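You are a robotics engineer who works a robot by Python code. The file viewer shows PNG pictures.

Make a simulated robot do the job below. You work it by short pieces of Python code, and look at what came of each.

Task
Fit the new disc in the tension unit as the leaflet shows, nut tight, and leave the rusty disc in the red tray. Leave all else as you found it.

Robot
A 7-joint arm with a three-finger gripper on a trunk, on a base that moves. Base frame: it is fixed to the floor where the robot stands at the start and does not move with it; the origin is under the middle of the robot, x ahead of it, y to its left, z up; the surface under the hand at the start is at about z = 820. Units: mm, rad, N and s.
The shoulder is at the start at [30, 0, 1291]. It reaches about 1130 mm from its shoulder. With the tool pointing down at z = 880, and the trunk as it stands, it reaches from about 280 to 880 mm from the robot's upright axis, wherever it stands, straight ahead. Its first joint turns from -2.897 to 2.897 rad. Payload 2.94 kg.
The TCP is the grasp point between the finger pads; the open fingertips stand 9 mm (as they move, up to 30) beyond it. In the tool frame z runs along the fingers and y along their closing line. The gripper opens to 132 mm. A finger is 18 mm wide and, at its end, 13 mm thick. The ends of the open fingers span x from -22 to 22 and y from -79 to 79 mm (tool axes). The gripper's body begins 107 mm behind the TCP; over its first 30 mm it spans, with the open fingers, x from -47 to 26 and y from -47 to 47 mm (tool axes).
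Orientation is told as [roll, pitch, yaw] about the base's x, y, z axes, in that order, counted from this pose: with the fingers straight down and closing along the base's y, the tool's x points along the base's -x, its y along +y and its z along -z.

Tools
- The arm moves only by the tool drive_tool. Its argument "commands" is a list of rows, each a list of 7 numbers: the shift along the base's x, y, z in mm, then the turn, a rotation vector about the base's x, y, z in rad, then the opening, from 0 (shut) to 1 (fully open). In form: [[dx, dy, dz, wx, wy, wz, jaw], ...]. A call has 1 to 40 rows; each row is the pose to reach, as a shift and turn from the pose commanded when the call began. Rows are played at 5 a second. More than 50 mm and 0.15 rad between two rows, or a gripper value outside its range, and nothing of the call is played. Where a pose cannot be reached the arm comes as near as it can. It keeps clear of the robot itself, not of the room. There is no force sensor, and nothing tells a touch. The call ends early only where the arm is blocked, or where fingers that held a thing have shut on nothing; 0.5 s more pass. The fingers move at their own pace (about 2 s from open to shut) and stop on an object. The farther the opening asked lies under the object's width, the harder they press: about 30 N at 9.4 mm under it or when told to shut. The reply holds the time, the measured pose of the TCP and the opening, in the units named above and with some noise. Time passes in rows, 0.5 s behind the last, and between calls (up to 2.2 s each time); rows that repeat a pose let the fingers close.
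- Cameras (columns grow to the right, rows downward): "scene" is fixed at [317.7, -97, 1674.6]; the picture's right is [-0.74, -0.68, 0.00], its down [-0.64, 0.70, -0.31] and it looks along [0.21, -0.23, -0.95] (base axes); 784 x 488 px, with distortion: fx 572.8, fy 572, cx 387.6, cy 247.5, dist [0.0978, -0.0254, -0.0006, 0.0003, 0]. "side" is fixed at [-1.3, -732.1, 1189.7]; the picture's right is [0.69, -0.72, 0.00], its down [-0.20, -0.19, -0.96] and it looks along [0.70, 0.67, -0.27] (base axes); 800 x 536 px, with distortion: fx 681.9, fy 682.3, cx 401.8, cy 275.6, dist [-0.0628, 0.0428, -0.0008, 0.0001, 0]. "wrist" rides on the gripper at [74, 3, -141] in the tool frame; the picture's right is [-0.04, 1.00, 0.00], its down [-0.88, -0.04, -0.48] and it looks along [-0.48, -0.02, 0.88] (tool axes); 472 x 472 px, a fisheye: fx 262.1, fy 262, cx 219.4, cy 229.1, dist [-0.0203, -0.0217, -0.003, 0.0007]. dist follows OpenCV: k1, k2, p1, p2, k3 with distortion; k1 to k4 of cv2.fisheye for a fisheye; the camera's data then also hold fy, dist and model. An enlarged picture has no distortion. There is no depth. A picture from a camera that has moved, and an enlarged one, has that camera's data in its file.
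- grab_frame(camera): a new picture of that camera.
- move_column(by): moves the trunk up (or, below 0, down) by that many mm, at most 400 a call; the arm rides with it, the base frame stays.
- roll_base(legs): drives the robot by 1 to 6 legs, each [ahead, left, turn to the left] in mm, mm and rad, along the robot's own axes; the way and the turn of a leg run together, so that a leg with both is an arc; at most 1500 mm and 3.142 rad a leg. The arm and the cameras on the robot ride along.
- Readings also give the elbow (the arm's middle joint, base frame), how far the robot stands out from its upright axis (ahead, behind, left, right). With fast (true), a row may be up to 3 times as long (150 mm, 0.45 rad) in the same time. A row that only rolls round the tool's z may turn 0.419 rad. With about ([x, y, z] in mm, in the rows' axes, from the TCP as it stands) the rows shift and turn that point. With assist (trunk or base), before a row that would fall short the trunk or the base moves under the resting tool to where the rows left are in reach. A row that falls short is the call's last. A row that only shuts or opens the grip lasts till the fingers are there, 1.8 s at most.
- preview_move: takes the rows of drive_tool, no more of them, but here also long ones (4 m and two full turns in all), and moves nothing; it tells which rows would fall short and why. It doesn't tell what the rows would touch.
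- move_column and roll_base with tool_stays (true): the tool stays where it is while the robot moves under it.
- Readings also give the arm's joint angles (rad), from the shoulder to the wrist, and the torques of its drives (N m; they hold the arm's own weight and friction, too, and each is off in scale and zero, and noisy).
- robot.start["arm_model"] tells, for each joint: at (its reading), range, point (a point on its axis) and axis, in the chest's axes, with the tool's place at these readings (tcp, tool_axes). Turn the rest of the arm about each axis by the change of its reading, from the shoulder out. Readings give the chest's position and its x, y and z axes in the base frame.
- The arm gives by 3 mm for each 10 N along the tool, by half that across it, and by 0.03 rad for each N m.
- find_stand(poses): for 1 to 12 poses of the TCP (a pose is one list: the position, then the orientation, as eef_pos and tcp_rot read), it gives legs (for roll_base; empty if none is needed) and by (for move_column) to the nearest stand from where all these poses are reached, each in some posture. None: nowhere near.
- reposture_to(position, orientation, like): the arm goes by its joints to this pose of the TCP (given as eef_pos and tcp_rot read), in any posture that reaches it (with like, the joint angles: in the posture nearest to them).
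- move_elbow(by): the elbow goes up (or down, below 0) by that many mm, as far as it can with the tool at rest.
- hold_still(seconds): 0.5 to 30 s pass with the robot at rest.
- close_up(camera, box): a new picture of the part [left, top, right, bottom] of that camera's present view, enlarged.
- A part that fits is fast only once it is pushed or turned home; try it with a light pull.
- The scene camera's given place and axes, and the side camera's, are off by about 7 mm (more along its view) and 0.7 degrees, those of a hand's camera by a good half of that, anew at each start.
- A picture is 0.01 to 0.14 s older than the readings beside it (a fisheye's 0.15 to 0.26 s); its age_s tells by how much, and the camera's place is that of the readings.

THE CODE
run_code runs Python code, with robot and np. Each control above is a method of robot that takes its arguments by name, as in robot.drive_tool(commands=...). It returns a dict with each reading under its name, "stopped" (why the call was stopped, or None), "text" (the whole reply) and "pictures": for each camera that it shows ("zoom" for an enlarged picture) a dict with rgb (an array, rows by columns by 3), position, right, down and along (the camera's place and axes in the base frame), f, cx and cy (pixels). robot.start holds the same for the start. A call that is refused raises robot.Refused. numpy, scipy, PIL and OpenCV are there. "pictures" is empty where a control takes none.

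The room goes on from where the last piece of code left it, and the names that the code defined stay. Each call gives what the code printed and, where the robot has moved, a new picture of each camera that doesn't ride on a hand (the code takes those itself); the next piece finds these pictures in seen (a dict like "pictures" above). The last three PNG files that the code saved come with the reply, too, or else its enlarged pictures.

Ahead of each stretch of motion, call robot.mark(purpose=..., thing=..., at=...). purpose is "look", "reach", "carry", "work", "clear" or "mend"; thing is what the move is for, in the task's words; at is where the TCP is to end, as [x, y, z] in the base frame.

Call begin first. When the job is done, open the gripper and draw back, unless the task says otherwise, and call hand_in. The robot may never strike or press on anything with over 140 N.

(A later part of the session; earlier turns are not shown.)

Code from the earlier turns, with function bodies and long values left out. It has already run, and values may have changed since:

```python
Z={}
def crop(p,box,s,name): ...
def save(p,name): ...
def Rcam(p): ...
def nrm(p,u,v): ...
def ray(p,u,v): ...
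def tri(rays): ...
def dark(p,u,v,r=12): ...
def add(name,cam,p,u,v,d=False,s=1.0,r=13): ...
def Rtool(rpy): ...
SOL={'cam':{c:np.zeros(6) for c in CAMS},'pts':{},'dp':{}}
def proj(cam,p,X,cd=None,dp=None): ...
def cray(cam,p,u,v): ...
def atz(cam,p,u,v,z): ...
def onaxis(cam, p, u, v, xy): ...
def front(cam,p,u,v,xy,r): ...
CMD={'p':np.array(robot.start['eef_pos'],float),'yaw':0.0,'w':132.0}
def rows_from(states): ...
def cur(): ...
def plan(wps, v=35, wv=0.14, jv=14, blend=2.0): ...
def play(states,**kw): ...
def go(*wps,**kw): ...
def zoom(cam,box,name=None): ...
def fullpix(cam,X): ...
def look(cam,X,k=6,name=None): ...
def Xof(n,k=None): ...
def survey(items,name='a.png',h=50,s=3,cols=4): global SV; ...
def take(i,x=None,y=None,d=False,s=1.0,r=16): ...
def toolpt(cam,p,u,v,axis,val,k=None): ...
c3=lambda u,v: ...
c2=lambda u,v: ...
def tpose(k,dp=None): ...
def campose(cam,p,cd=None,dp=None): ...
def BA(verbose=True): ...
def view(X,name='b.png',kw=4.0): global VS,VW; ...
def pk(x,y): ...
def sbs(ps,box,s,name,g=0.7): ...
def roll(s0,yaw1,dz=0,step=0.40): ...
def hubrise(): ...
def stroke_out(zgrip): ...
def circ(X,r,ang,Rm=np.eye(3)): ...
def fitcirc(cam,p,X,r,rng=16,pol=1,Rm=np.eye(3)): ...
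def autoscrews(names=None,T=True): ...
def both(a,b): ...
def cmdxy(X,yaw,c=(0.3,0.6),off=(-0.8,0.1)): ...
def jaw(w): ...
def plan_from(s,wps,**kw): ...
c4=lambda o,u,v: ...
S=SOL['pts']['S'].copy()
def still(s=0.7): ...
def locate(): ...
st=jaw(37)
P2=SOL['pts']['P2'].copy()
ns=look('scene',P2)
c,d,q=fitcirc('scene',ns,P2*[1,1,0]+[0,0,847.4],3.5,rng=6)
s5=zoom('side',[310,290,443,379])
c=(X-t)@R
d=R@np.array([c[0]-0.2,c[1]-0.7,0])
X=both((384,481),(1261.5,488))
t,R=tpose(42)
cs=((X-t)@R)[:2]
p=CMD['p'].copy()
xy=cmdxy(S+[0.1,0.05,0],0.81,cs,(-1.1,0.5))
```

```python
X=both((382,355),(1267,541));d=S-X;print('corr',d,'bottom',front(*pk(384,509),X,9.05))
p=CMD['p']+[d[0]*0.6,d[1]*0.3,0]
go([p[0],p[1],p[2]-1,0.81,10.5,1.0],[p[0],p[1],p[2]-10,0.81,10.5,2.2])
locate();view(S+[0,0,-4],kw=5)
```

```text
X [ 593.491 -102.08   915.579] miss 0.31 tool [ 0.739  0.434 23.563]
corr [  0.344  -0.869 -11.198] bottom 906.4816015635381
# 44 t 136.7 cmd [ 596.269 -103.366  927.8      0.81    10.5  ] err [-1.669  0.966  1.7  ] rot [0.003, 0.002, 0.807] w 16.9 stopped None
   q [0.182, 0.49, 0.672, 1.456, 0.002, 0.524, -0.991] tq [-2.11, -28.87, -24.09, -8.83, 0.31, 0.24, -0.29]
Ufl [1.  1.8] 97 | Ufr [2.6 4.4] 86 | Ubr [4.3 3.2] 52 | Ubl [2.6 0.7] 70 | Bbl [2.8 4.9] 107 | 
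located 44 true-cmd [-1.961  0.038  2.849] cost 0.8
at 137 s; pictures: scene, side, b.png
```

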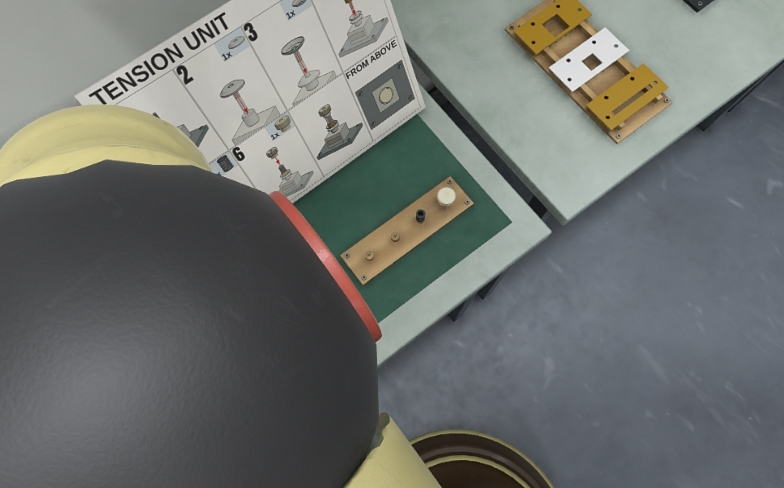

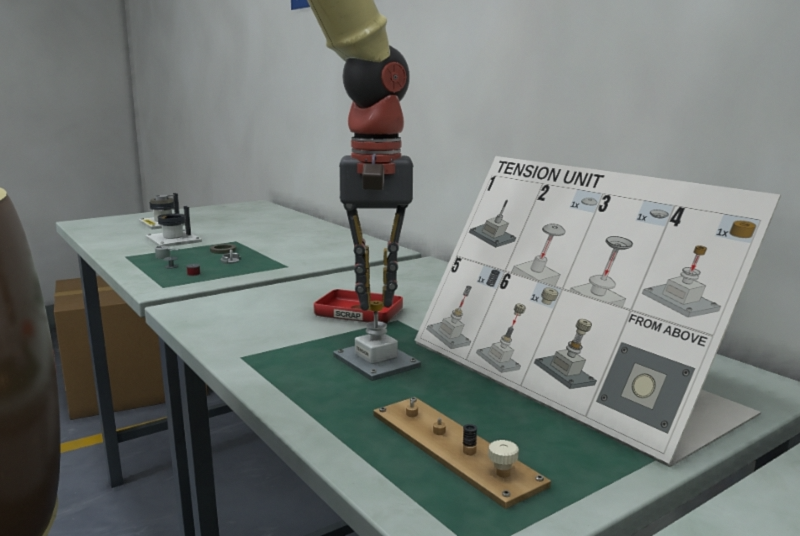

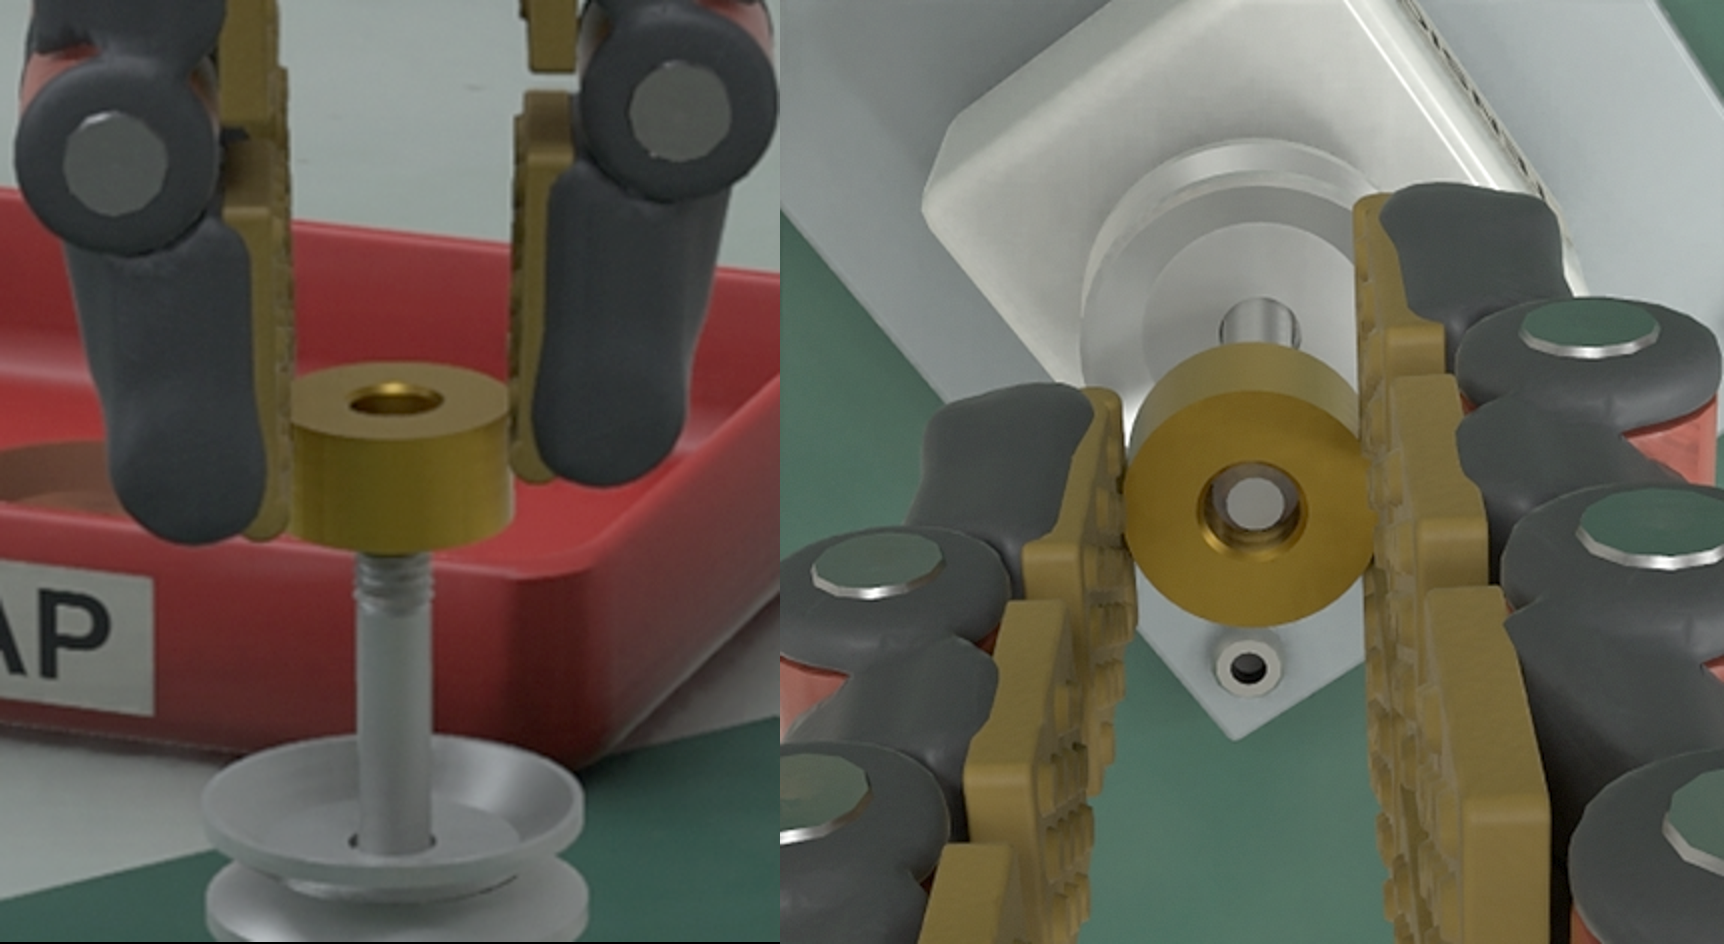

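```python
zt=onaxis(*pk(396,399),S)[1];print(zt)
p=CMD['p']+[0.1,0.1,879.75-zt];print(p)
go([p[0],p[1],p[2]+2.3,0.81,10.5,4.5],[*p,0.81,10.5,1.5])
locate();view([S[0],S[1],882],kw=5)
```

```text
906.2991478953645
[ 596.369 -103.266  901.251]
# 45 t 138.8 cmd [ 596.369 -103.266  901.251    0.81    10.5  ] err [-0.969  0.666  2.349] rot [0.005, 0.004, 0.807] w 16.9 stopped None
   q [0.182, 0.538, 0.684, 1.429, 0.003, 0.49, -0.993] tq [-1.14, -29.07, -22.62, -7.7, 0.36, 0.15, -0.34]
Ufl [-3.9  3.5] 85 | Ufr [-3.8  3.5] 85 | Ubr [-4.2  3.5] 55 | Ubl [-3.7  3.4] 70 | 
located 45 true-cmd [-1.711  0.759  2.037] cost 0.3
at 139 s; pictures: scene, side, b.png
```

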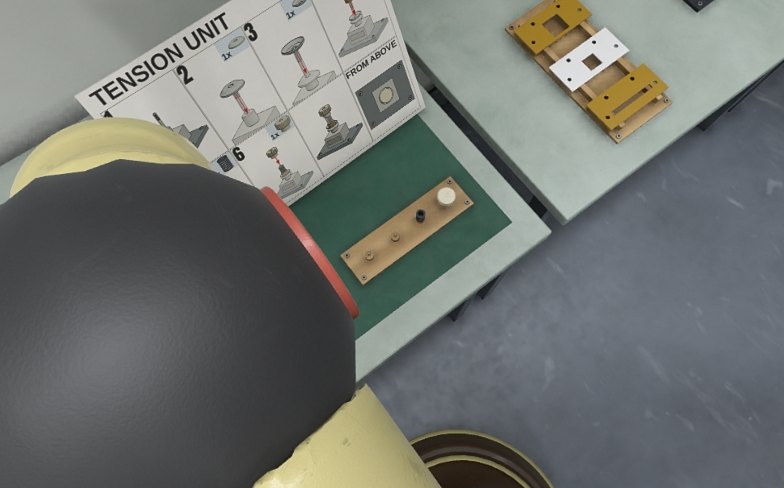

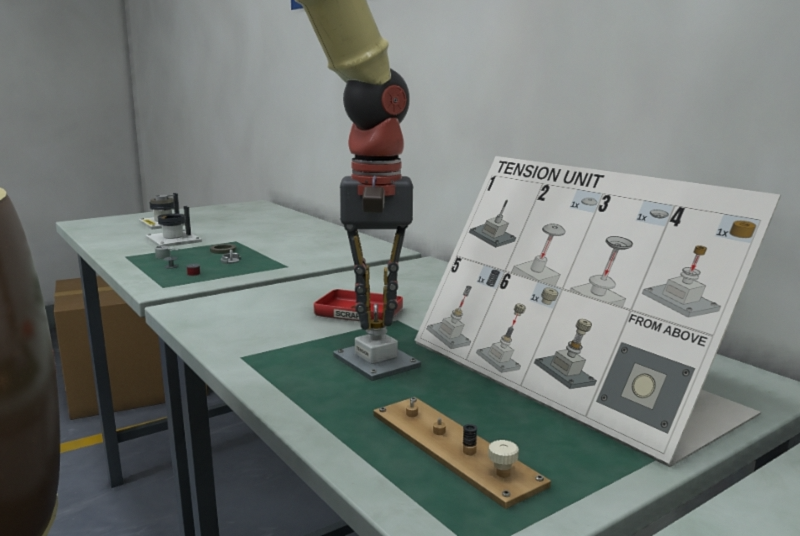

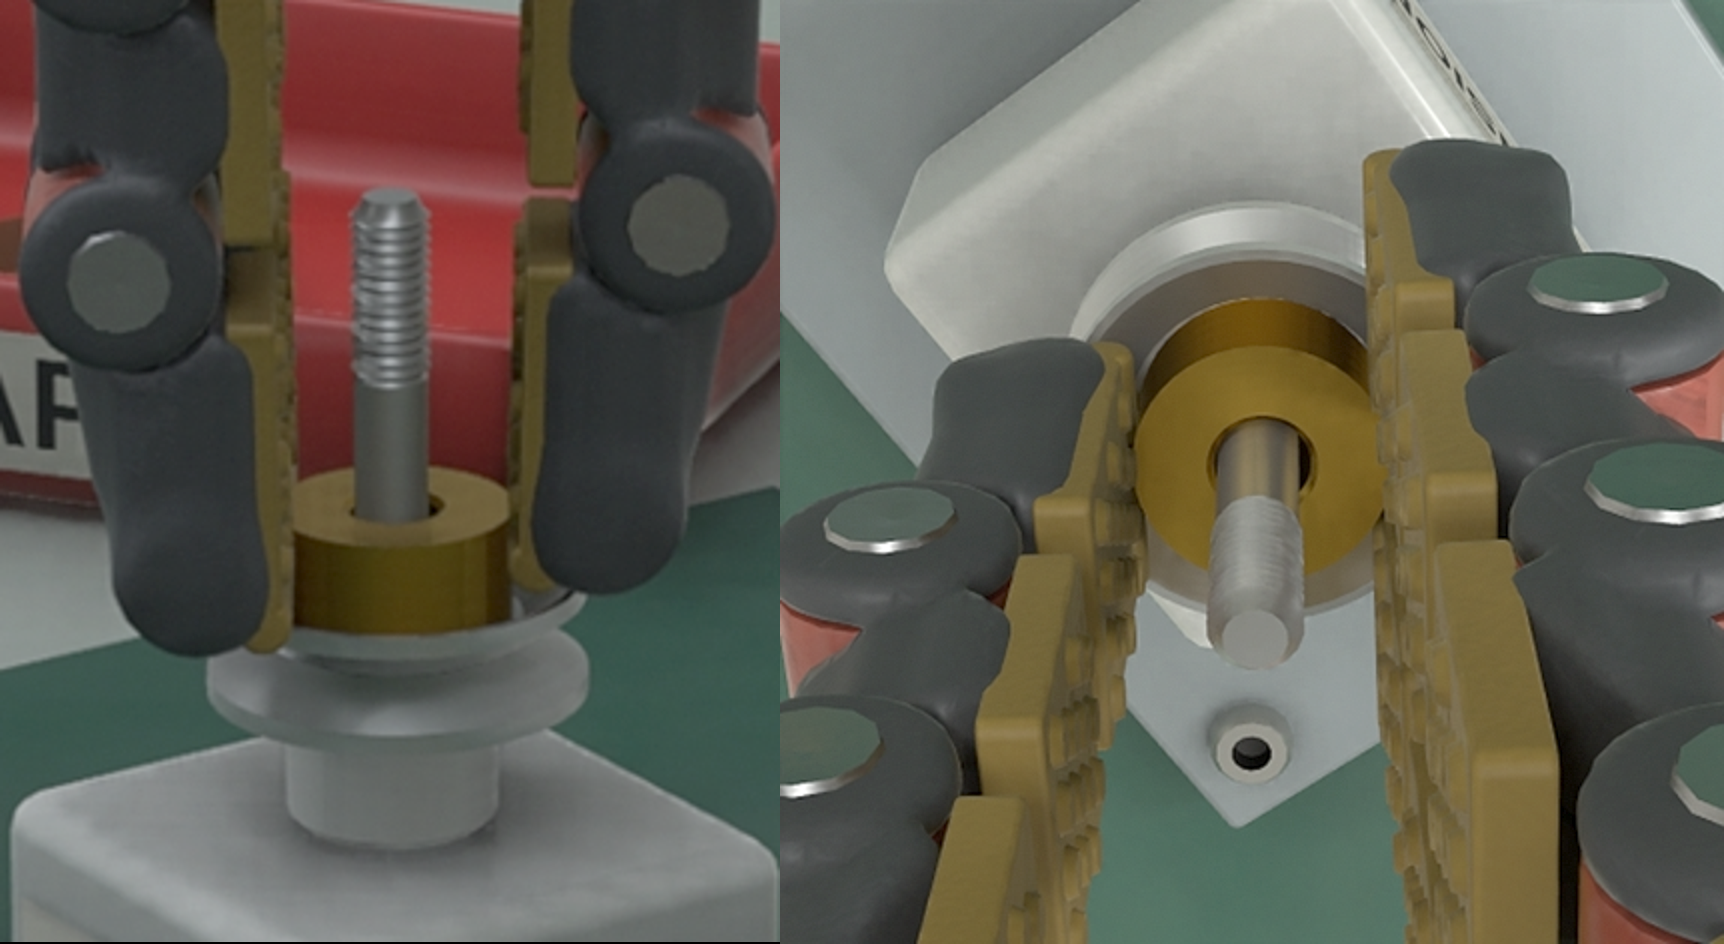

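```python
print(onaxis(*pk(394,506),S))
p=CMD['p'].copy()
robot.mark(purpose='clear',thing='spacer',at=[p[0],p[1],940])
st=jaw(26);play(st+plan_from(st[-1],[[p[0],p[1],940,0.81,26,15]],blend=1.0))
P3=SOL['pts']['P3'].copy()
xy=[489.2,-353.8]
robot.mark(purpose='reach',thing='spring',at=[*xy,870.3])
go([585,-125,955,0.80,26],[*xy,915,0.68,26],[*xy,874,0.68,26,11],[*xy,870.4,0.68,26,1.8])
locate();view(P3+[0,0,3])
s5=zoom('side',[310,290,443,379]);sbs([Z['su'],s5],(320,60,480,320),3,'a.png')
```

```text
(np.float64(0.16654871575329985), np.float64(879.4597355310018))
# 46 t 140.7 cmd [ 596.369 -103.266  940.       0.81    26.   ] err [-1.169  0.266  2.1  ] rot [-0.005, 0.001, 0.807] w 26.0 stopped None
   q [0.18, 0.469, 0.668, 1.47, -0.007, 0.529, -0.981] tq [-1.55, -27.98, -23.92, -8.89, 0.47, 0.39, -0.37]
# 47 t 144.3 cmd [ 489.2  -353.8   870.4     0.68   26.  ] err [-2.3  0.9  0.3] rot [0.004, 0.005, 0.683] w 26.0 stopped None
   q [0.658, 0.606, 0.695, 1.384, -0.003, 0.457, -1.337] tq [-1.83, -30.45, -23.32, -7.44, 0.34, 0.31, -0.29]
Bfl [ 4.6 -5. ] 84 | Bfr [ 1.8 -6.8] 72 | Bbr [ 2.1 -5.5] 55 | 
located 47 true-cmd [-1.235  1.036  0.365] cost 0.9
at 144 s; pictures: scene, side, b.png, a.png
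```

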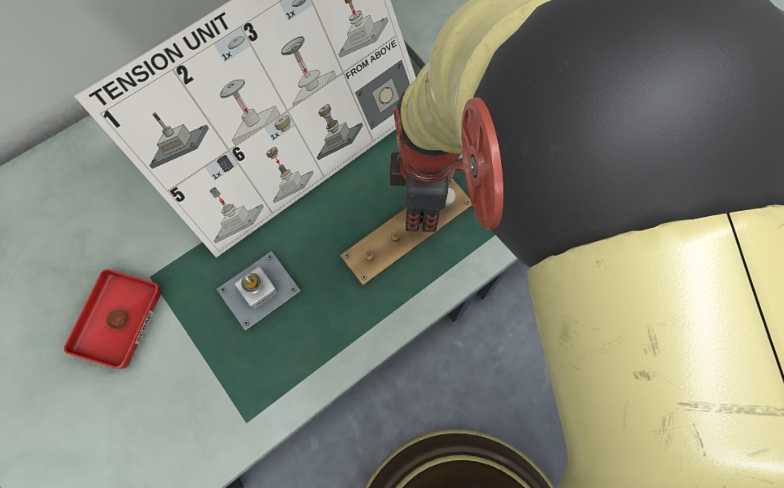

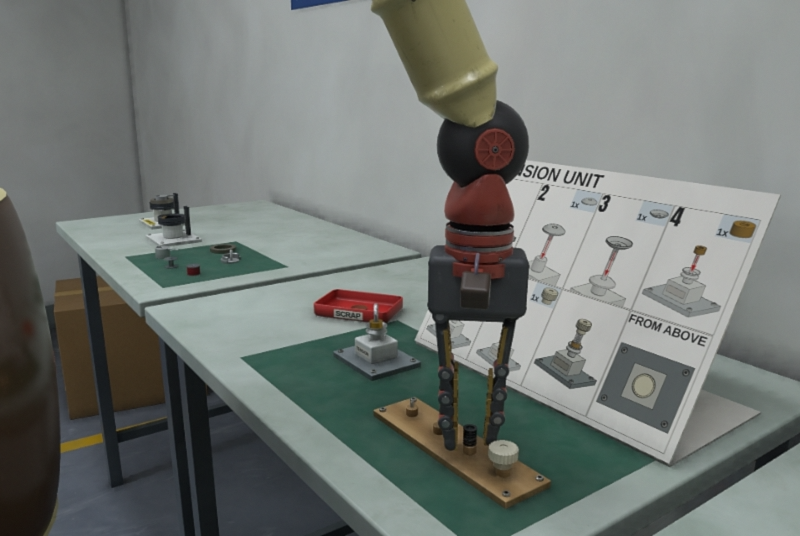

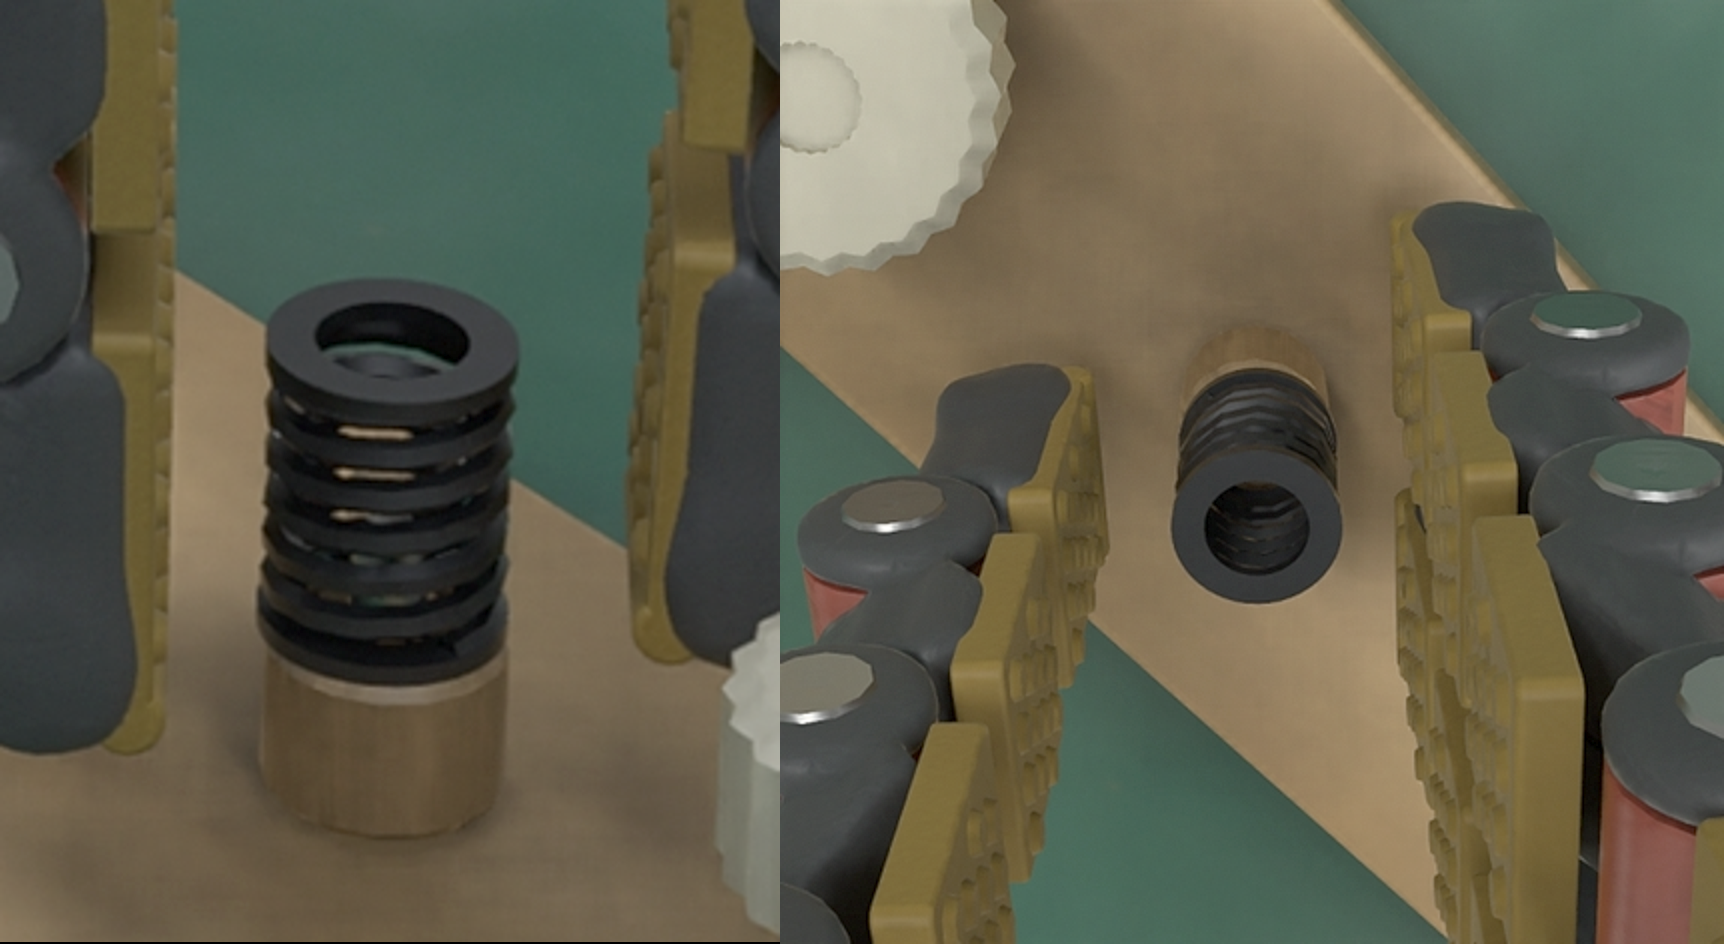

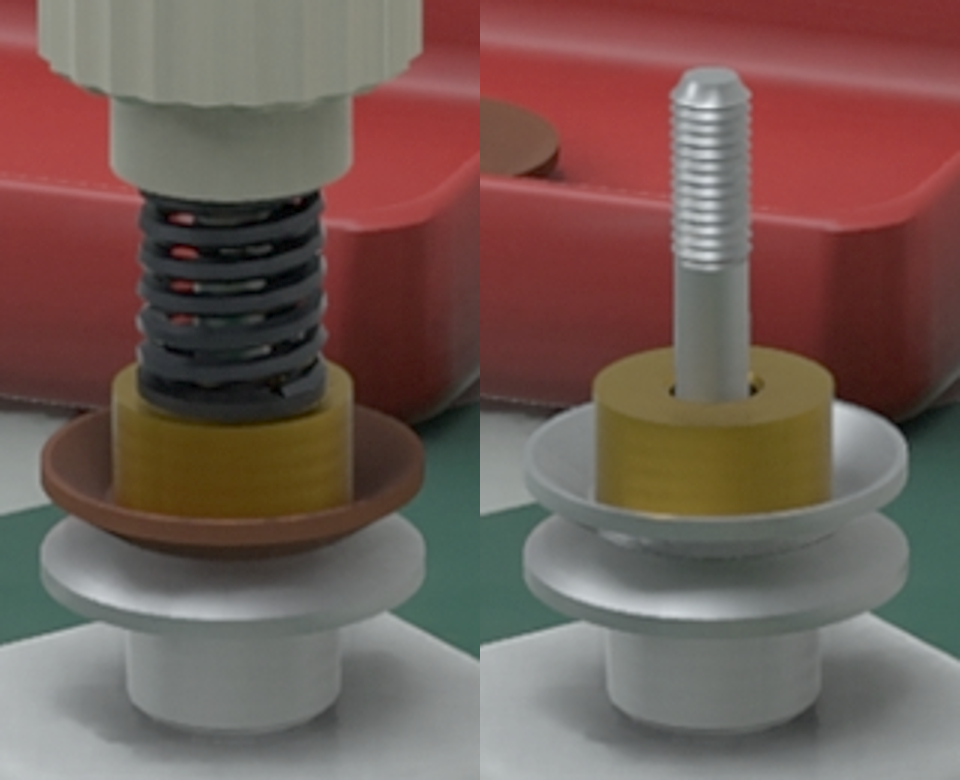

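```python
X=both((392,339),(1257,527))
play(jaw(5.5))
locate();view(P3+[0,0,3])
```

```text
X [ 487.749 -351.647  856.556] miss 0.07 tool [-0.602  0.946 14.21 ]
# 48 t 146.2 cmd [ 489.2  -353.8   870.4     0.68    5.5 ] err [-1.7  0.7 -0.3] rot [-0.001, 0.004, 0.683] w 12.5 stopped None
   q [0.658, 0.602, 0.696, 1.388, -0.005, 0.449, -1.333] tq [-1.84, -30.01, -23.09, -8.03, 0.36, 0.36, -0.31]
Bfl [ 1.9 -2.6] 76 | Bfr [-2.3 -4.2] 71 | Bbr [-1.9 -3. ] 51 | 
located 48 true-cmd [-1.253  1.118 -0.492] cost 0.7
at 146 s; pictures: scene, side, b.png
```

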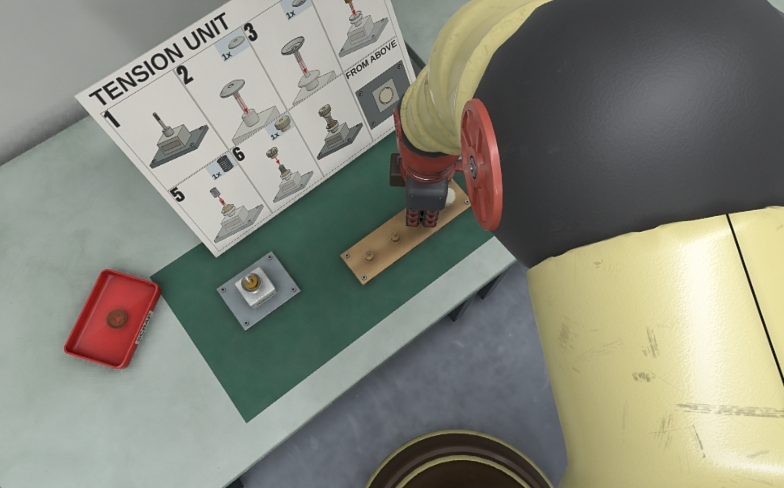

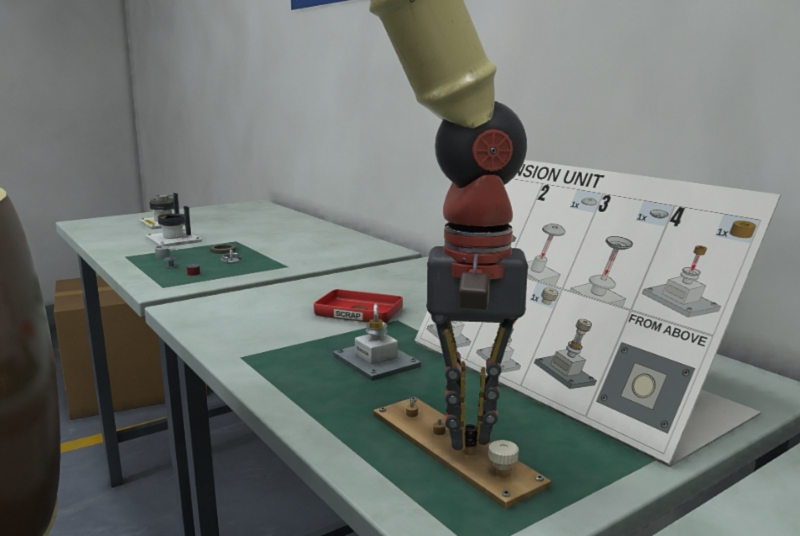

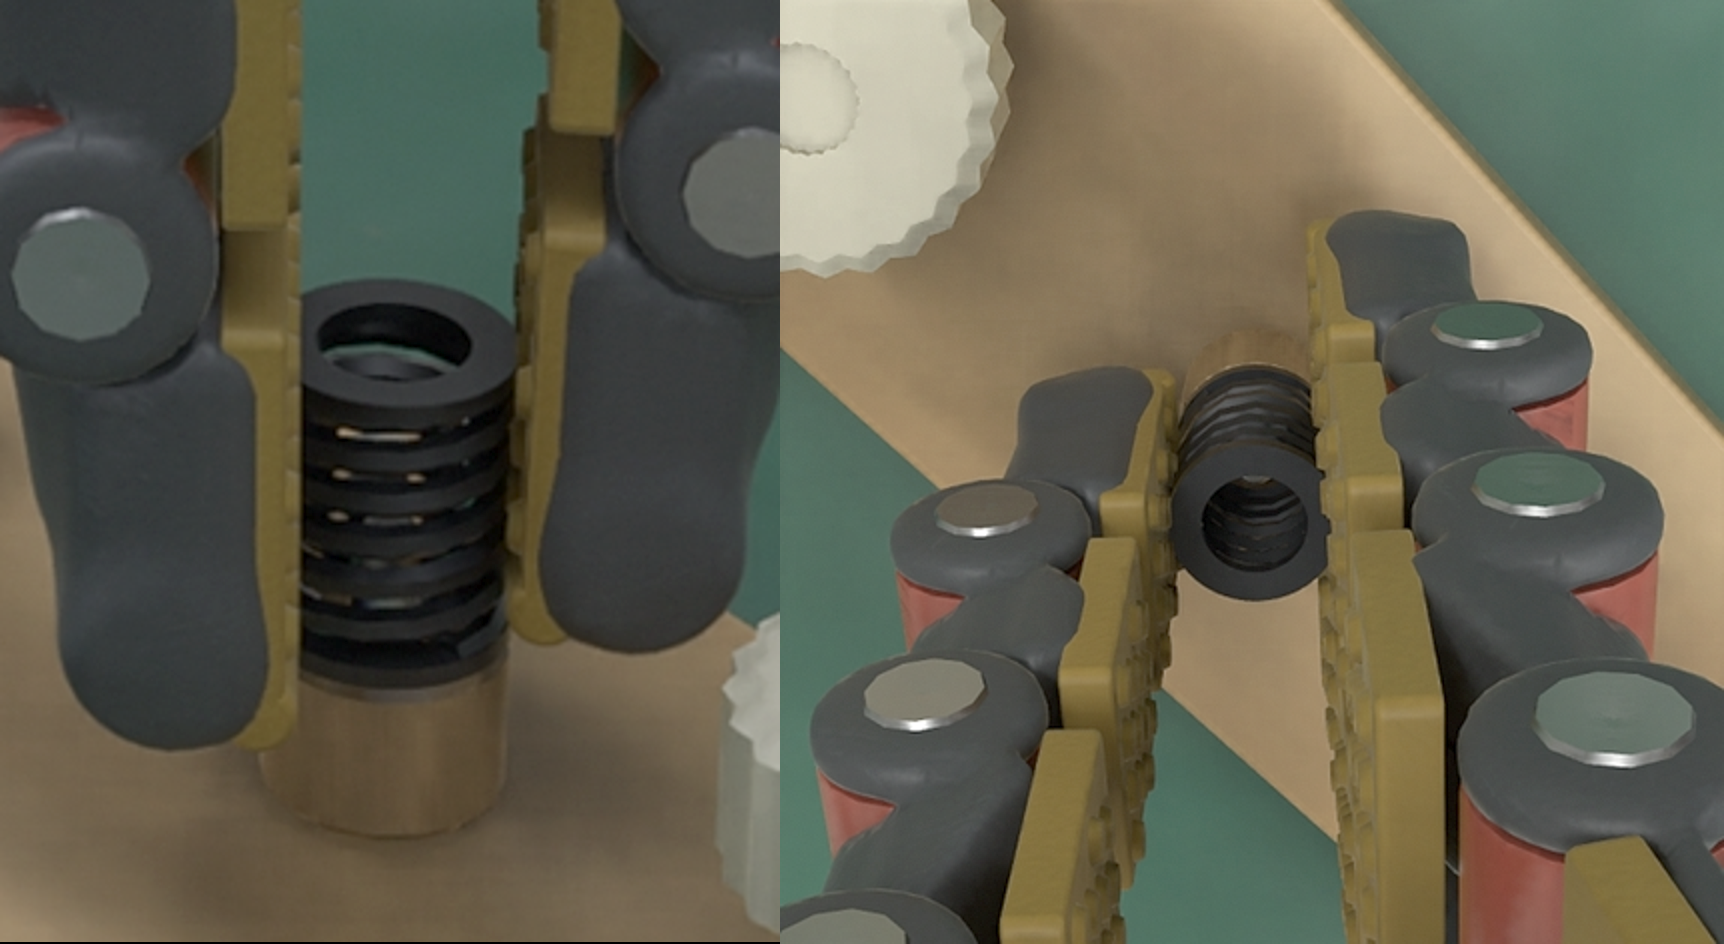

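```python
X=both((394,342),(1255,523));t,R=tpose(48);cs=((X-t)@R)[:2]
p=CMD['p'].copy();xy=cmdxy(S+[0.1,0.05,0],0.81,cs+[0.3,0],(-1.4,0.6));print(xy)
robot.mark(purpose='carry',thing='spring',at=[*xy,909.5])
go([p[0],p[1],880,0.68,5.5,4],[p[0],p[1],905,0.68,5.5,18],[560,-180,955,0.81,5.5,32],[*xy,955,0.81,5.5,22],[*xy,939,0.81,5.5,7],[*xy,936.8,0.81,5.5,1.3],blend=3)
locate();view(S+[0,0,4],kw=5)
```

```text
X [ 487.101 -352.306  856.874] miss 0.06 tool [ 0.37   0.841 13.035]
[596.4058135514371, -103.59400582673837]
# 49 t 151.1 cmd [ 596.406 -103.594  936.8      0.81     5.5  ] err [-0.806  0.694  0.3  ] rot [0.0, 0.003, 0.811] w 12.5 stopped None
   q [0.182, 0.476, 0.668, 1.463, 0.0, 0.531, -0.993] tq [-1.59, -28.7, -23.66, -9.05, 0.42, 0.27, -0.29]
Ufl [-1.9 -6.2] 100 | Ufr [-1.2 -4.5] 95 | Ubr [-0.7 -4.8] 58 | Bbl [-0.7 -1.7] 110 | 
located 49 true-cmd [-0.474  1.21   1.377] cost 0.8
at 151 s; pictures: scene, side, b.png
```

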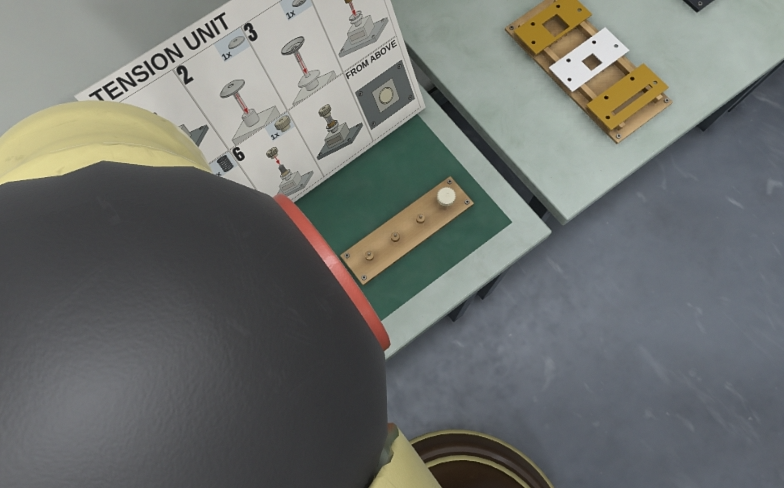

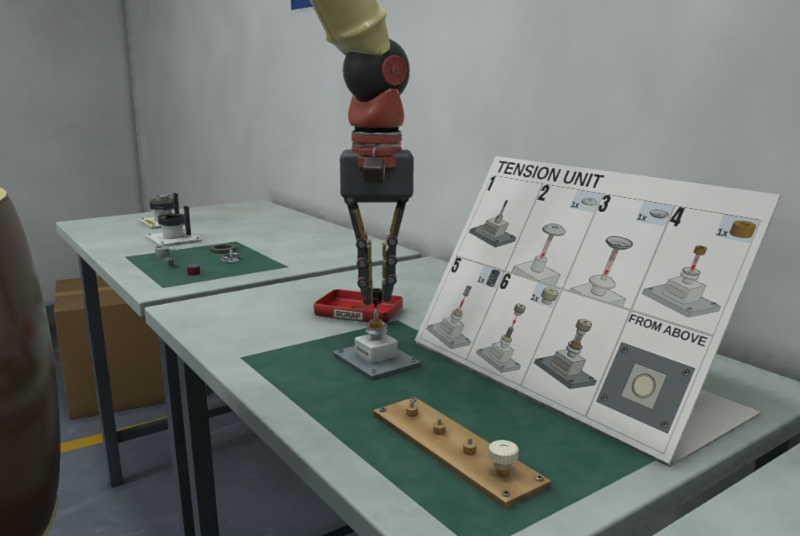

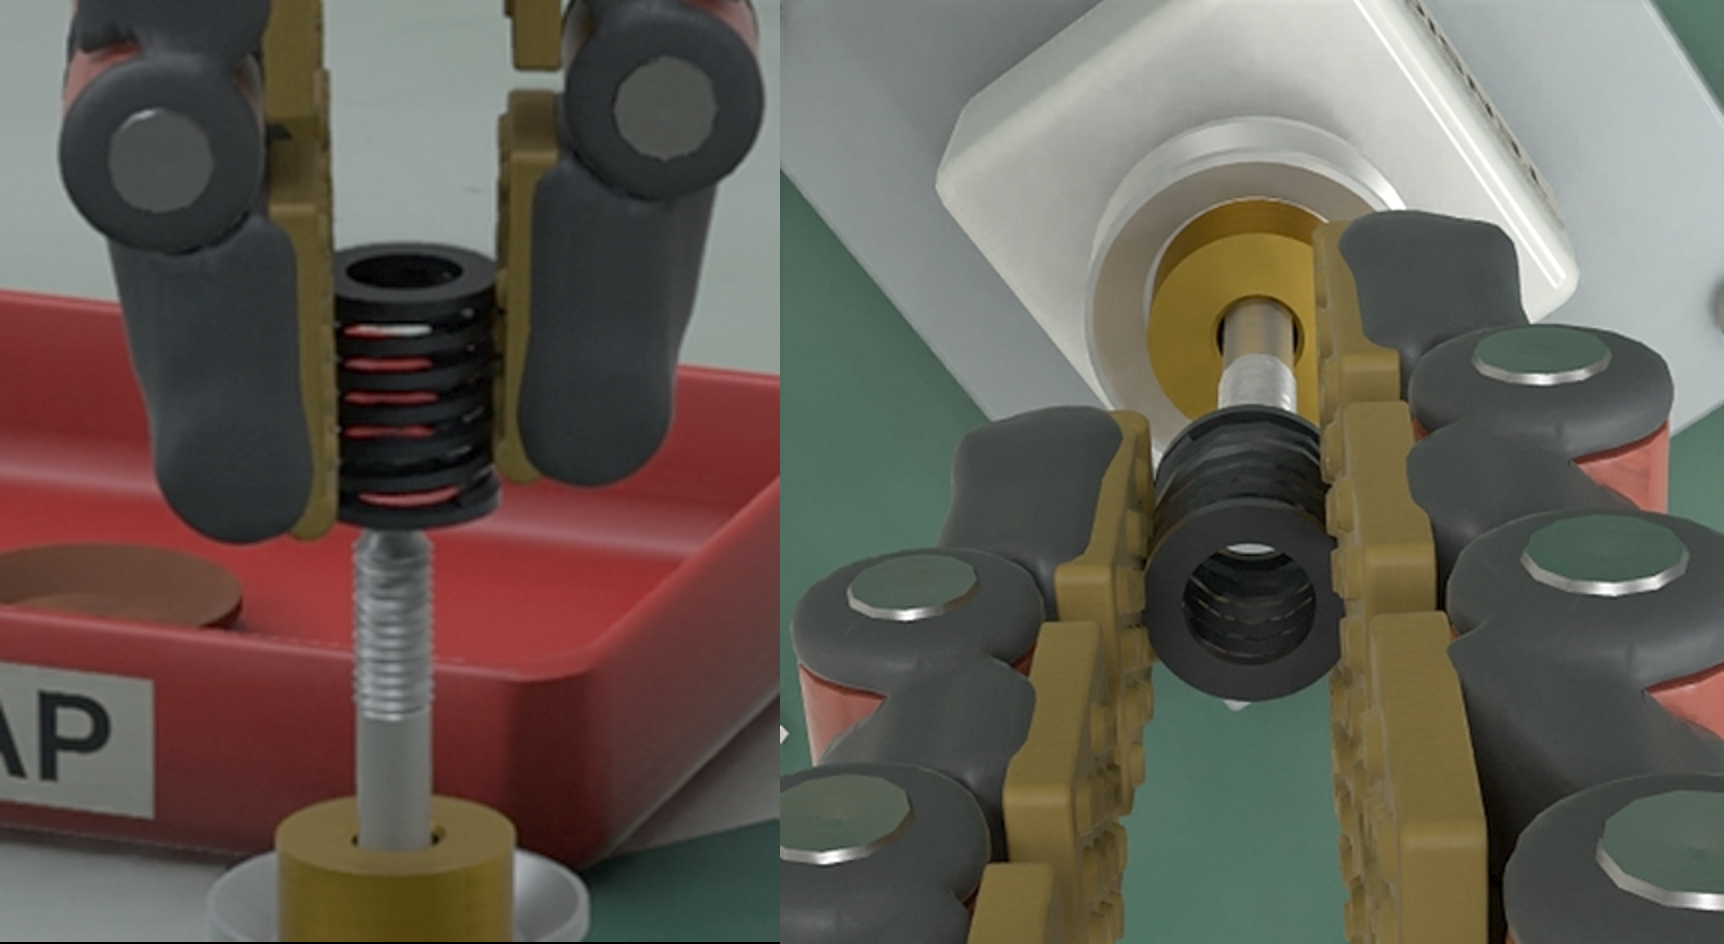

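```python
X=both((404,270),(1249,603));d=S-X;zb=front(*pk(406,531),X,7.1);print('corr',d,'bottom',zb)
p=CMD['p']+[-1.0,0.2,879.7-zb];assert 907<p[2]<912
go([p[0],p[1],935.5,0.81,5.5,1.5],[p[0],p[1],929,0.81,5.5,3],[p[0],p[1],p[2]+2.3,0.81,5.5,5],[*p,0.81,5.5,1.5])
locate();view([S[0],S[1],890],kw=5)
```

```text
X [ 595.815 -101.829  923.784] miss 0.69 tool [-0.357  0.458 14.393]
corr [ -1.98   -1.121 -19.403] bottom 905.6017499082891
# 50 t 153.3 cmd [ 595.406 -103.394  910.898    0.81     5.5  ] err [-2.006  0.494  0.002] rot [-0.001, 0.005, 0.811] w 12.5 stopped None
   q [0.182, 0.518, 0.684, 1.443, -0.002, 0.492, -0.99] tq [-1.62, -29.19, -23.19, -7.85, 0.46, 0.24, -0.33]
Ufl [-0.7 -9.8] 87 | Ufr [ 0.1 -7.8] 88 | Ubr [ 0.7 -8. ] 55 | Ubl [ 0.5 -9.7] 71 | Bbl [-0.2 -3.8] 106 | 
located 50 true-cmd [-1.267  1.045  1.237] cost 1.9
at 153 s; pictures: scene, side, b.png
```

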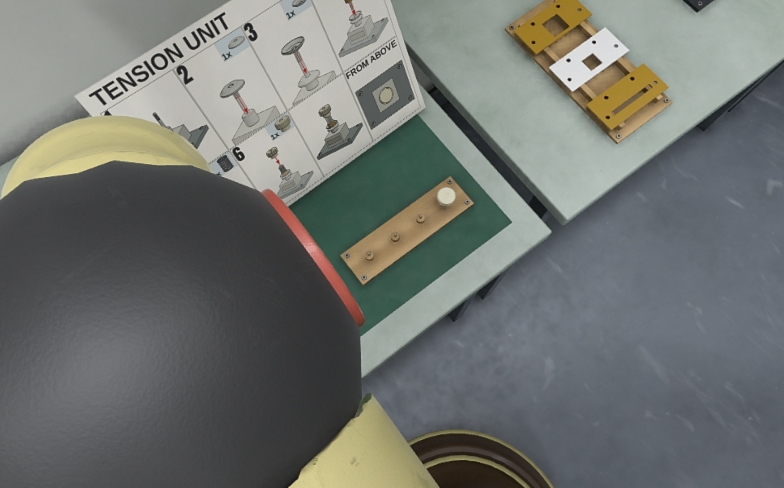

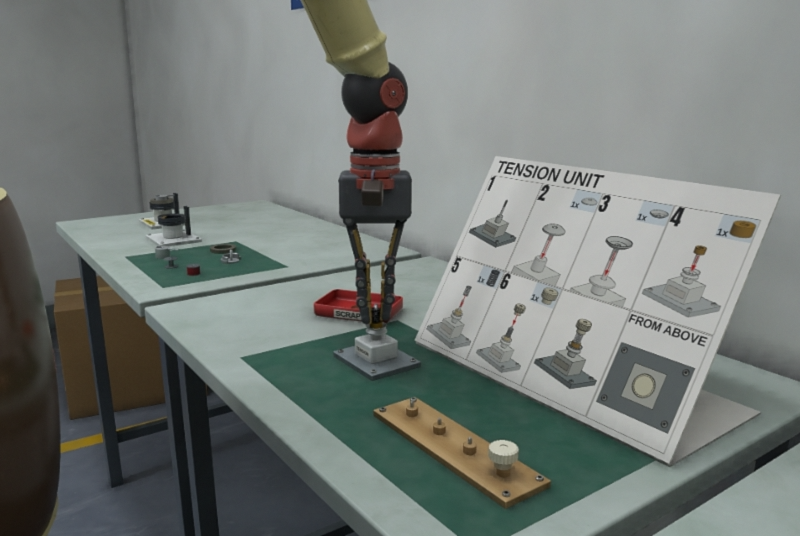

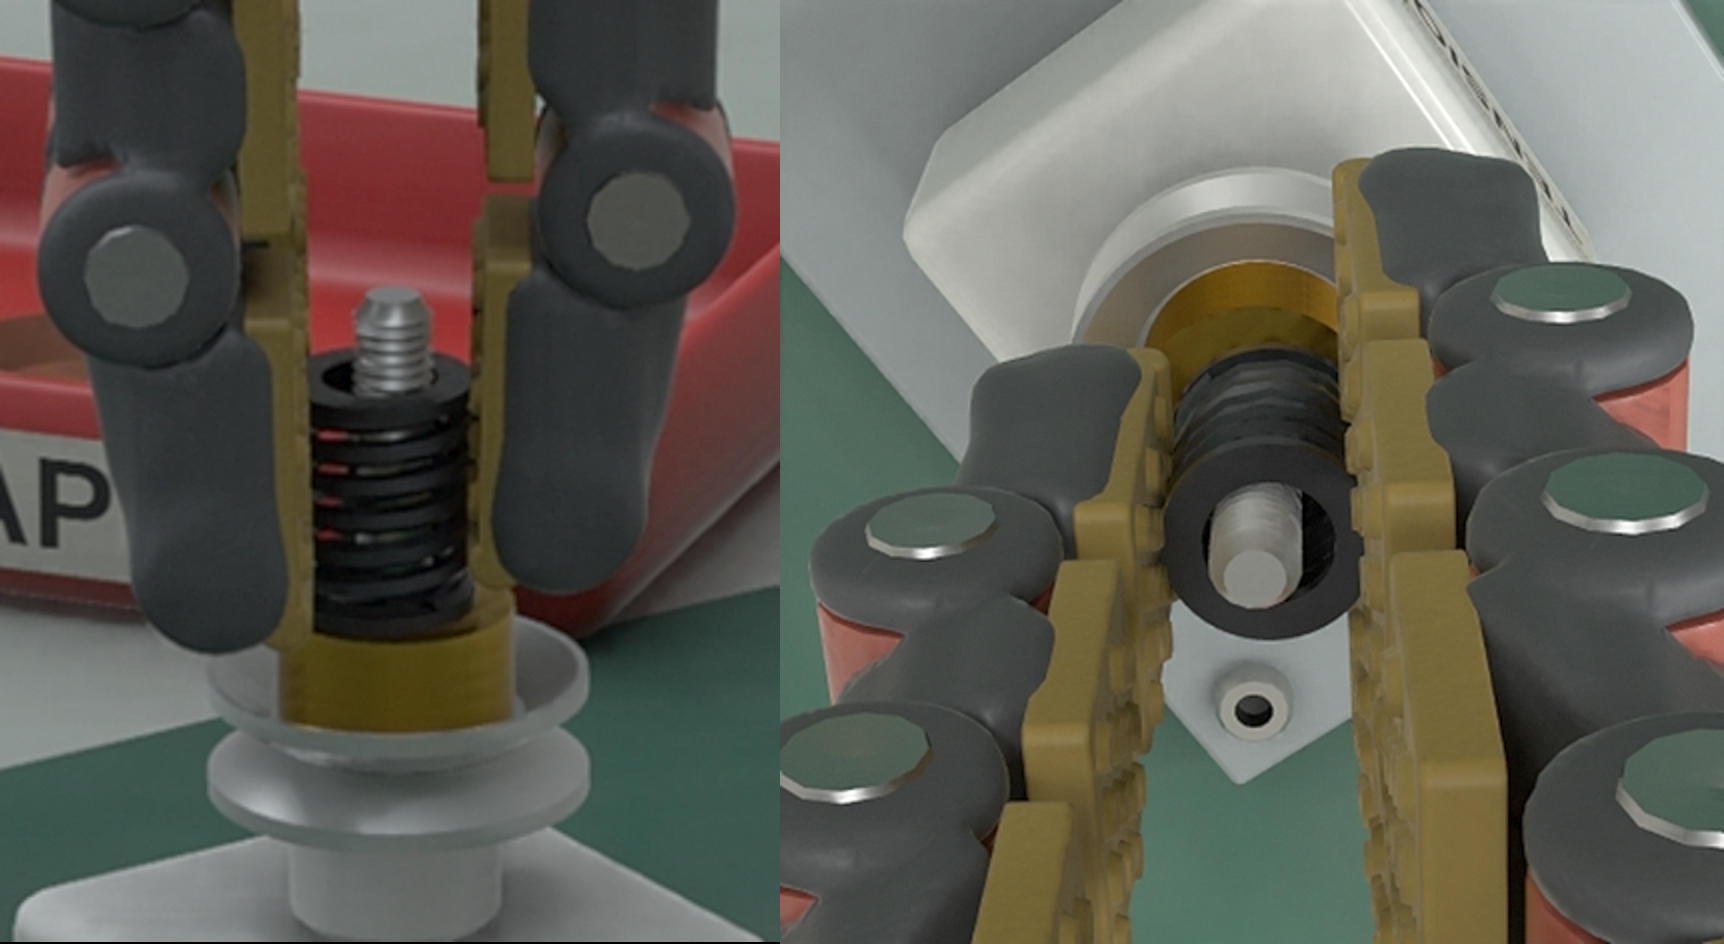

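```python
X=both((379,376),(1268,541));d=S-X;print(d)
p=CMD['p']+[0.6*d[0],0.6*d[1],0]
robot.mark(purpose='clear',thing='spring',at=[p[0],p[1],942])
st=[np.array([*p,0.81,5.5]),np.array([*p,0.81,26])];play(st+plan_from(st[-1],[[p[0],p[1],942,0.81,26,15]],blend=1.0))
P4=SOL['pts']['P4'].copy()
xy=[479.9,-401.9]
robot.mark(purpose='reach',thing='nut',at=[*xy,873.3])
go([585,-125,958,0.80,30],[*xy,918,0.62,39],[*xy,877,0.62,39,11],[*xy,873.4,0.62,39,1.8])
locate();view(P4+[0,0,6])
s5=zoom('side',[310,290,443,379]);sbs([Z['su'],s5],(320,60,480,320),3,'a.png')
```

```text
X [ 593.788 -101.546  897.425] miss 0.15 tool [-0.388  0.805 14.709]
[ 0.047 -1.403  6.956]
# 51 t 155.3 cmd [ 595.434 -104.236  942.       0.81    26.   ] err [-2.434  0.936  1.3  ] rot [-0.001, 0.005, 0.811] w 25.6 stopped None
   q [0.183, 0.463, 0.667, 1.473, -0.002, 0.536, -0.991] tq [-1.93, -27.81, -23.73, -8.74, 0.36, 0.41, -0.29]
# 52 t 159.6 cmd [ 479.9  -401.9   873.4     0.62   39.  ] err [-2.5  2.5  0.1] rot [0.004, 0.002, 0.621] w 38.6 stopped None
   q [0.73, 0.644, 0.661, 1.33, 0.0, 0.503, -1.351] tq [-2.08, -31.6, -23.39, -8.2, 0.31, 0.23, -0.27]
Bfl [ 9.3 -1.2] 79 | Bfr [20.5 -1.1] 56 | Bbr [19.3 -2.5] 29 | 
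located 52 true-cmd [-1.072  0.463  0.53 ] cost 2.3
at 160 s; pictures: scene, side, b.png, a.png
```

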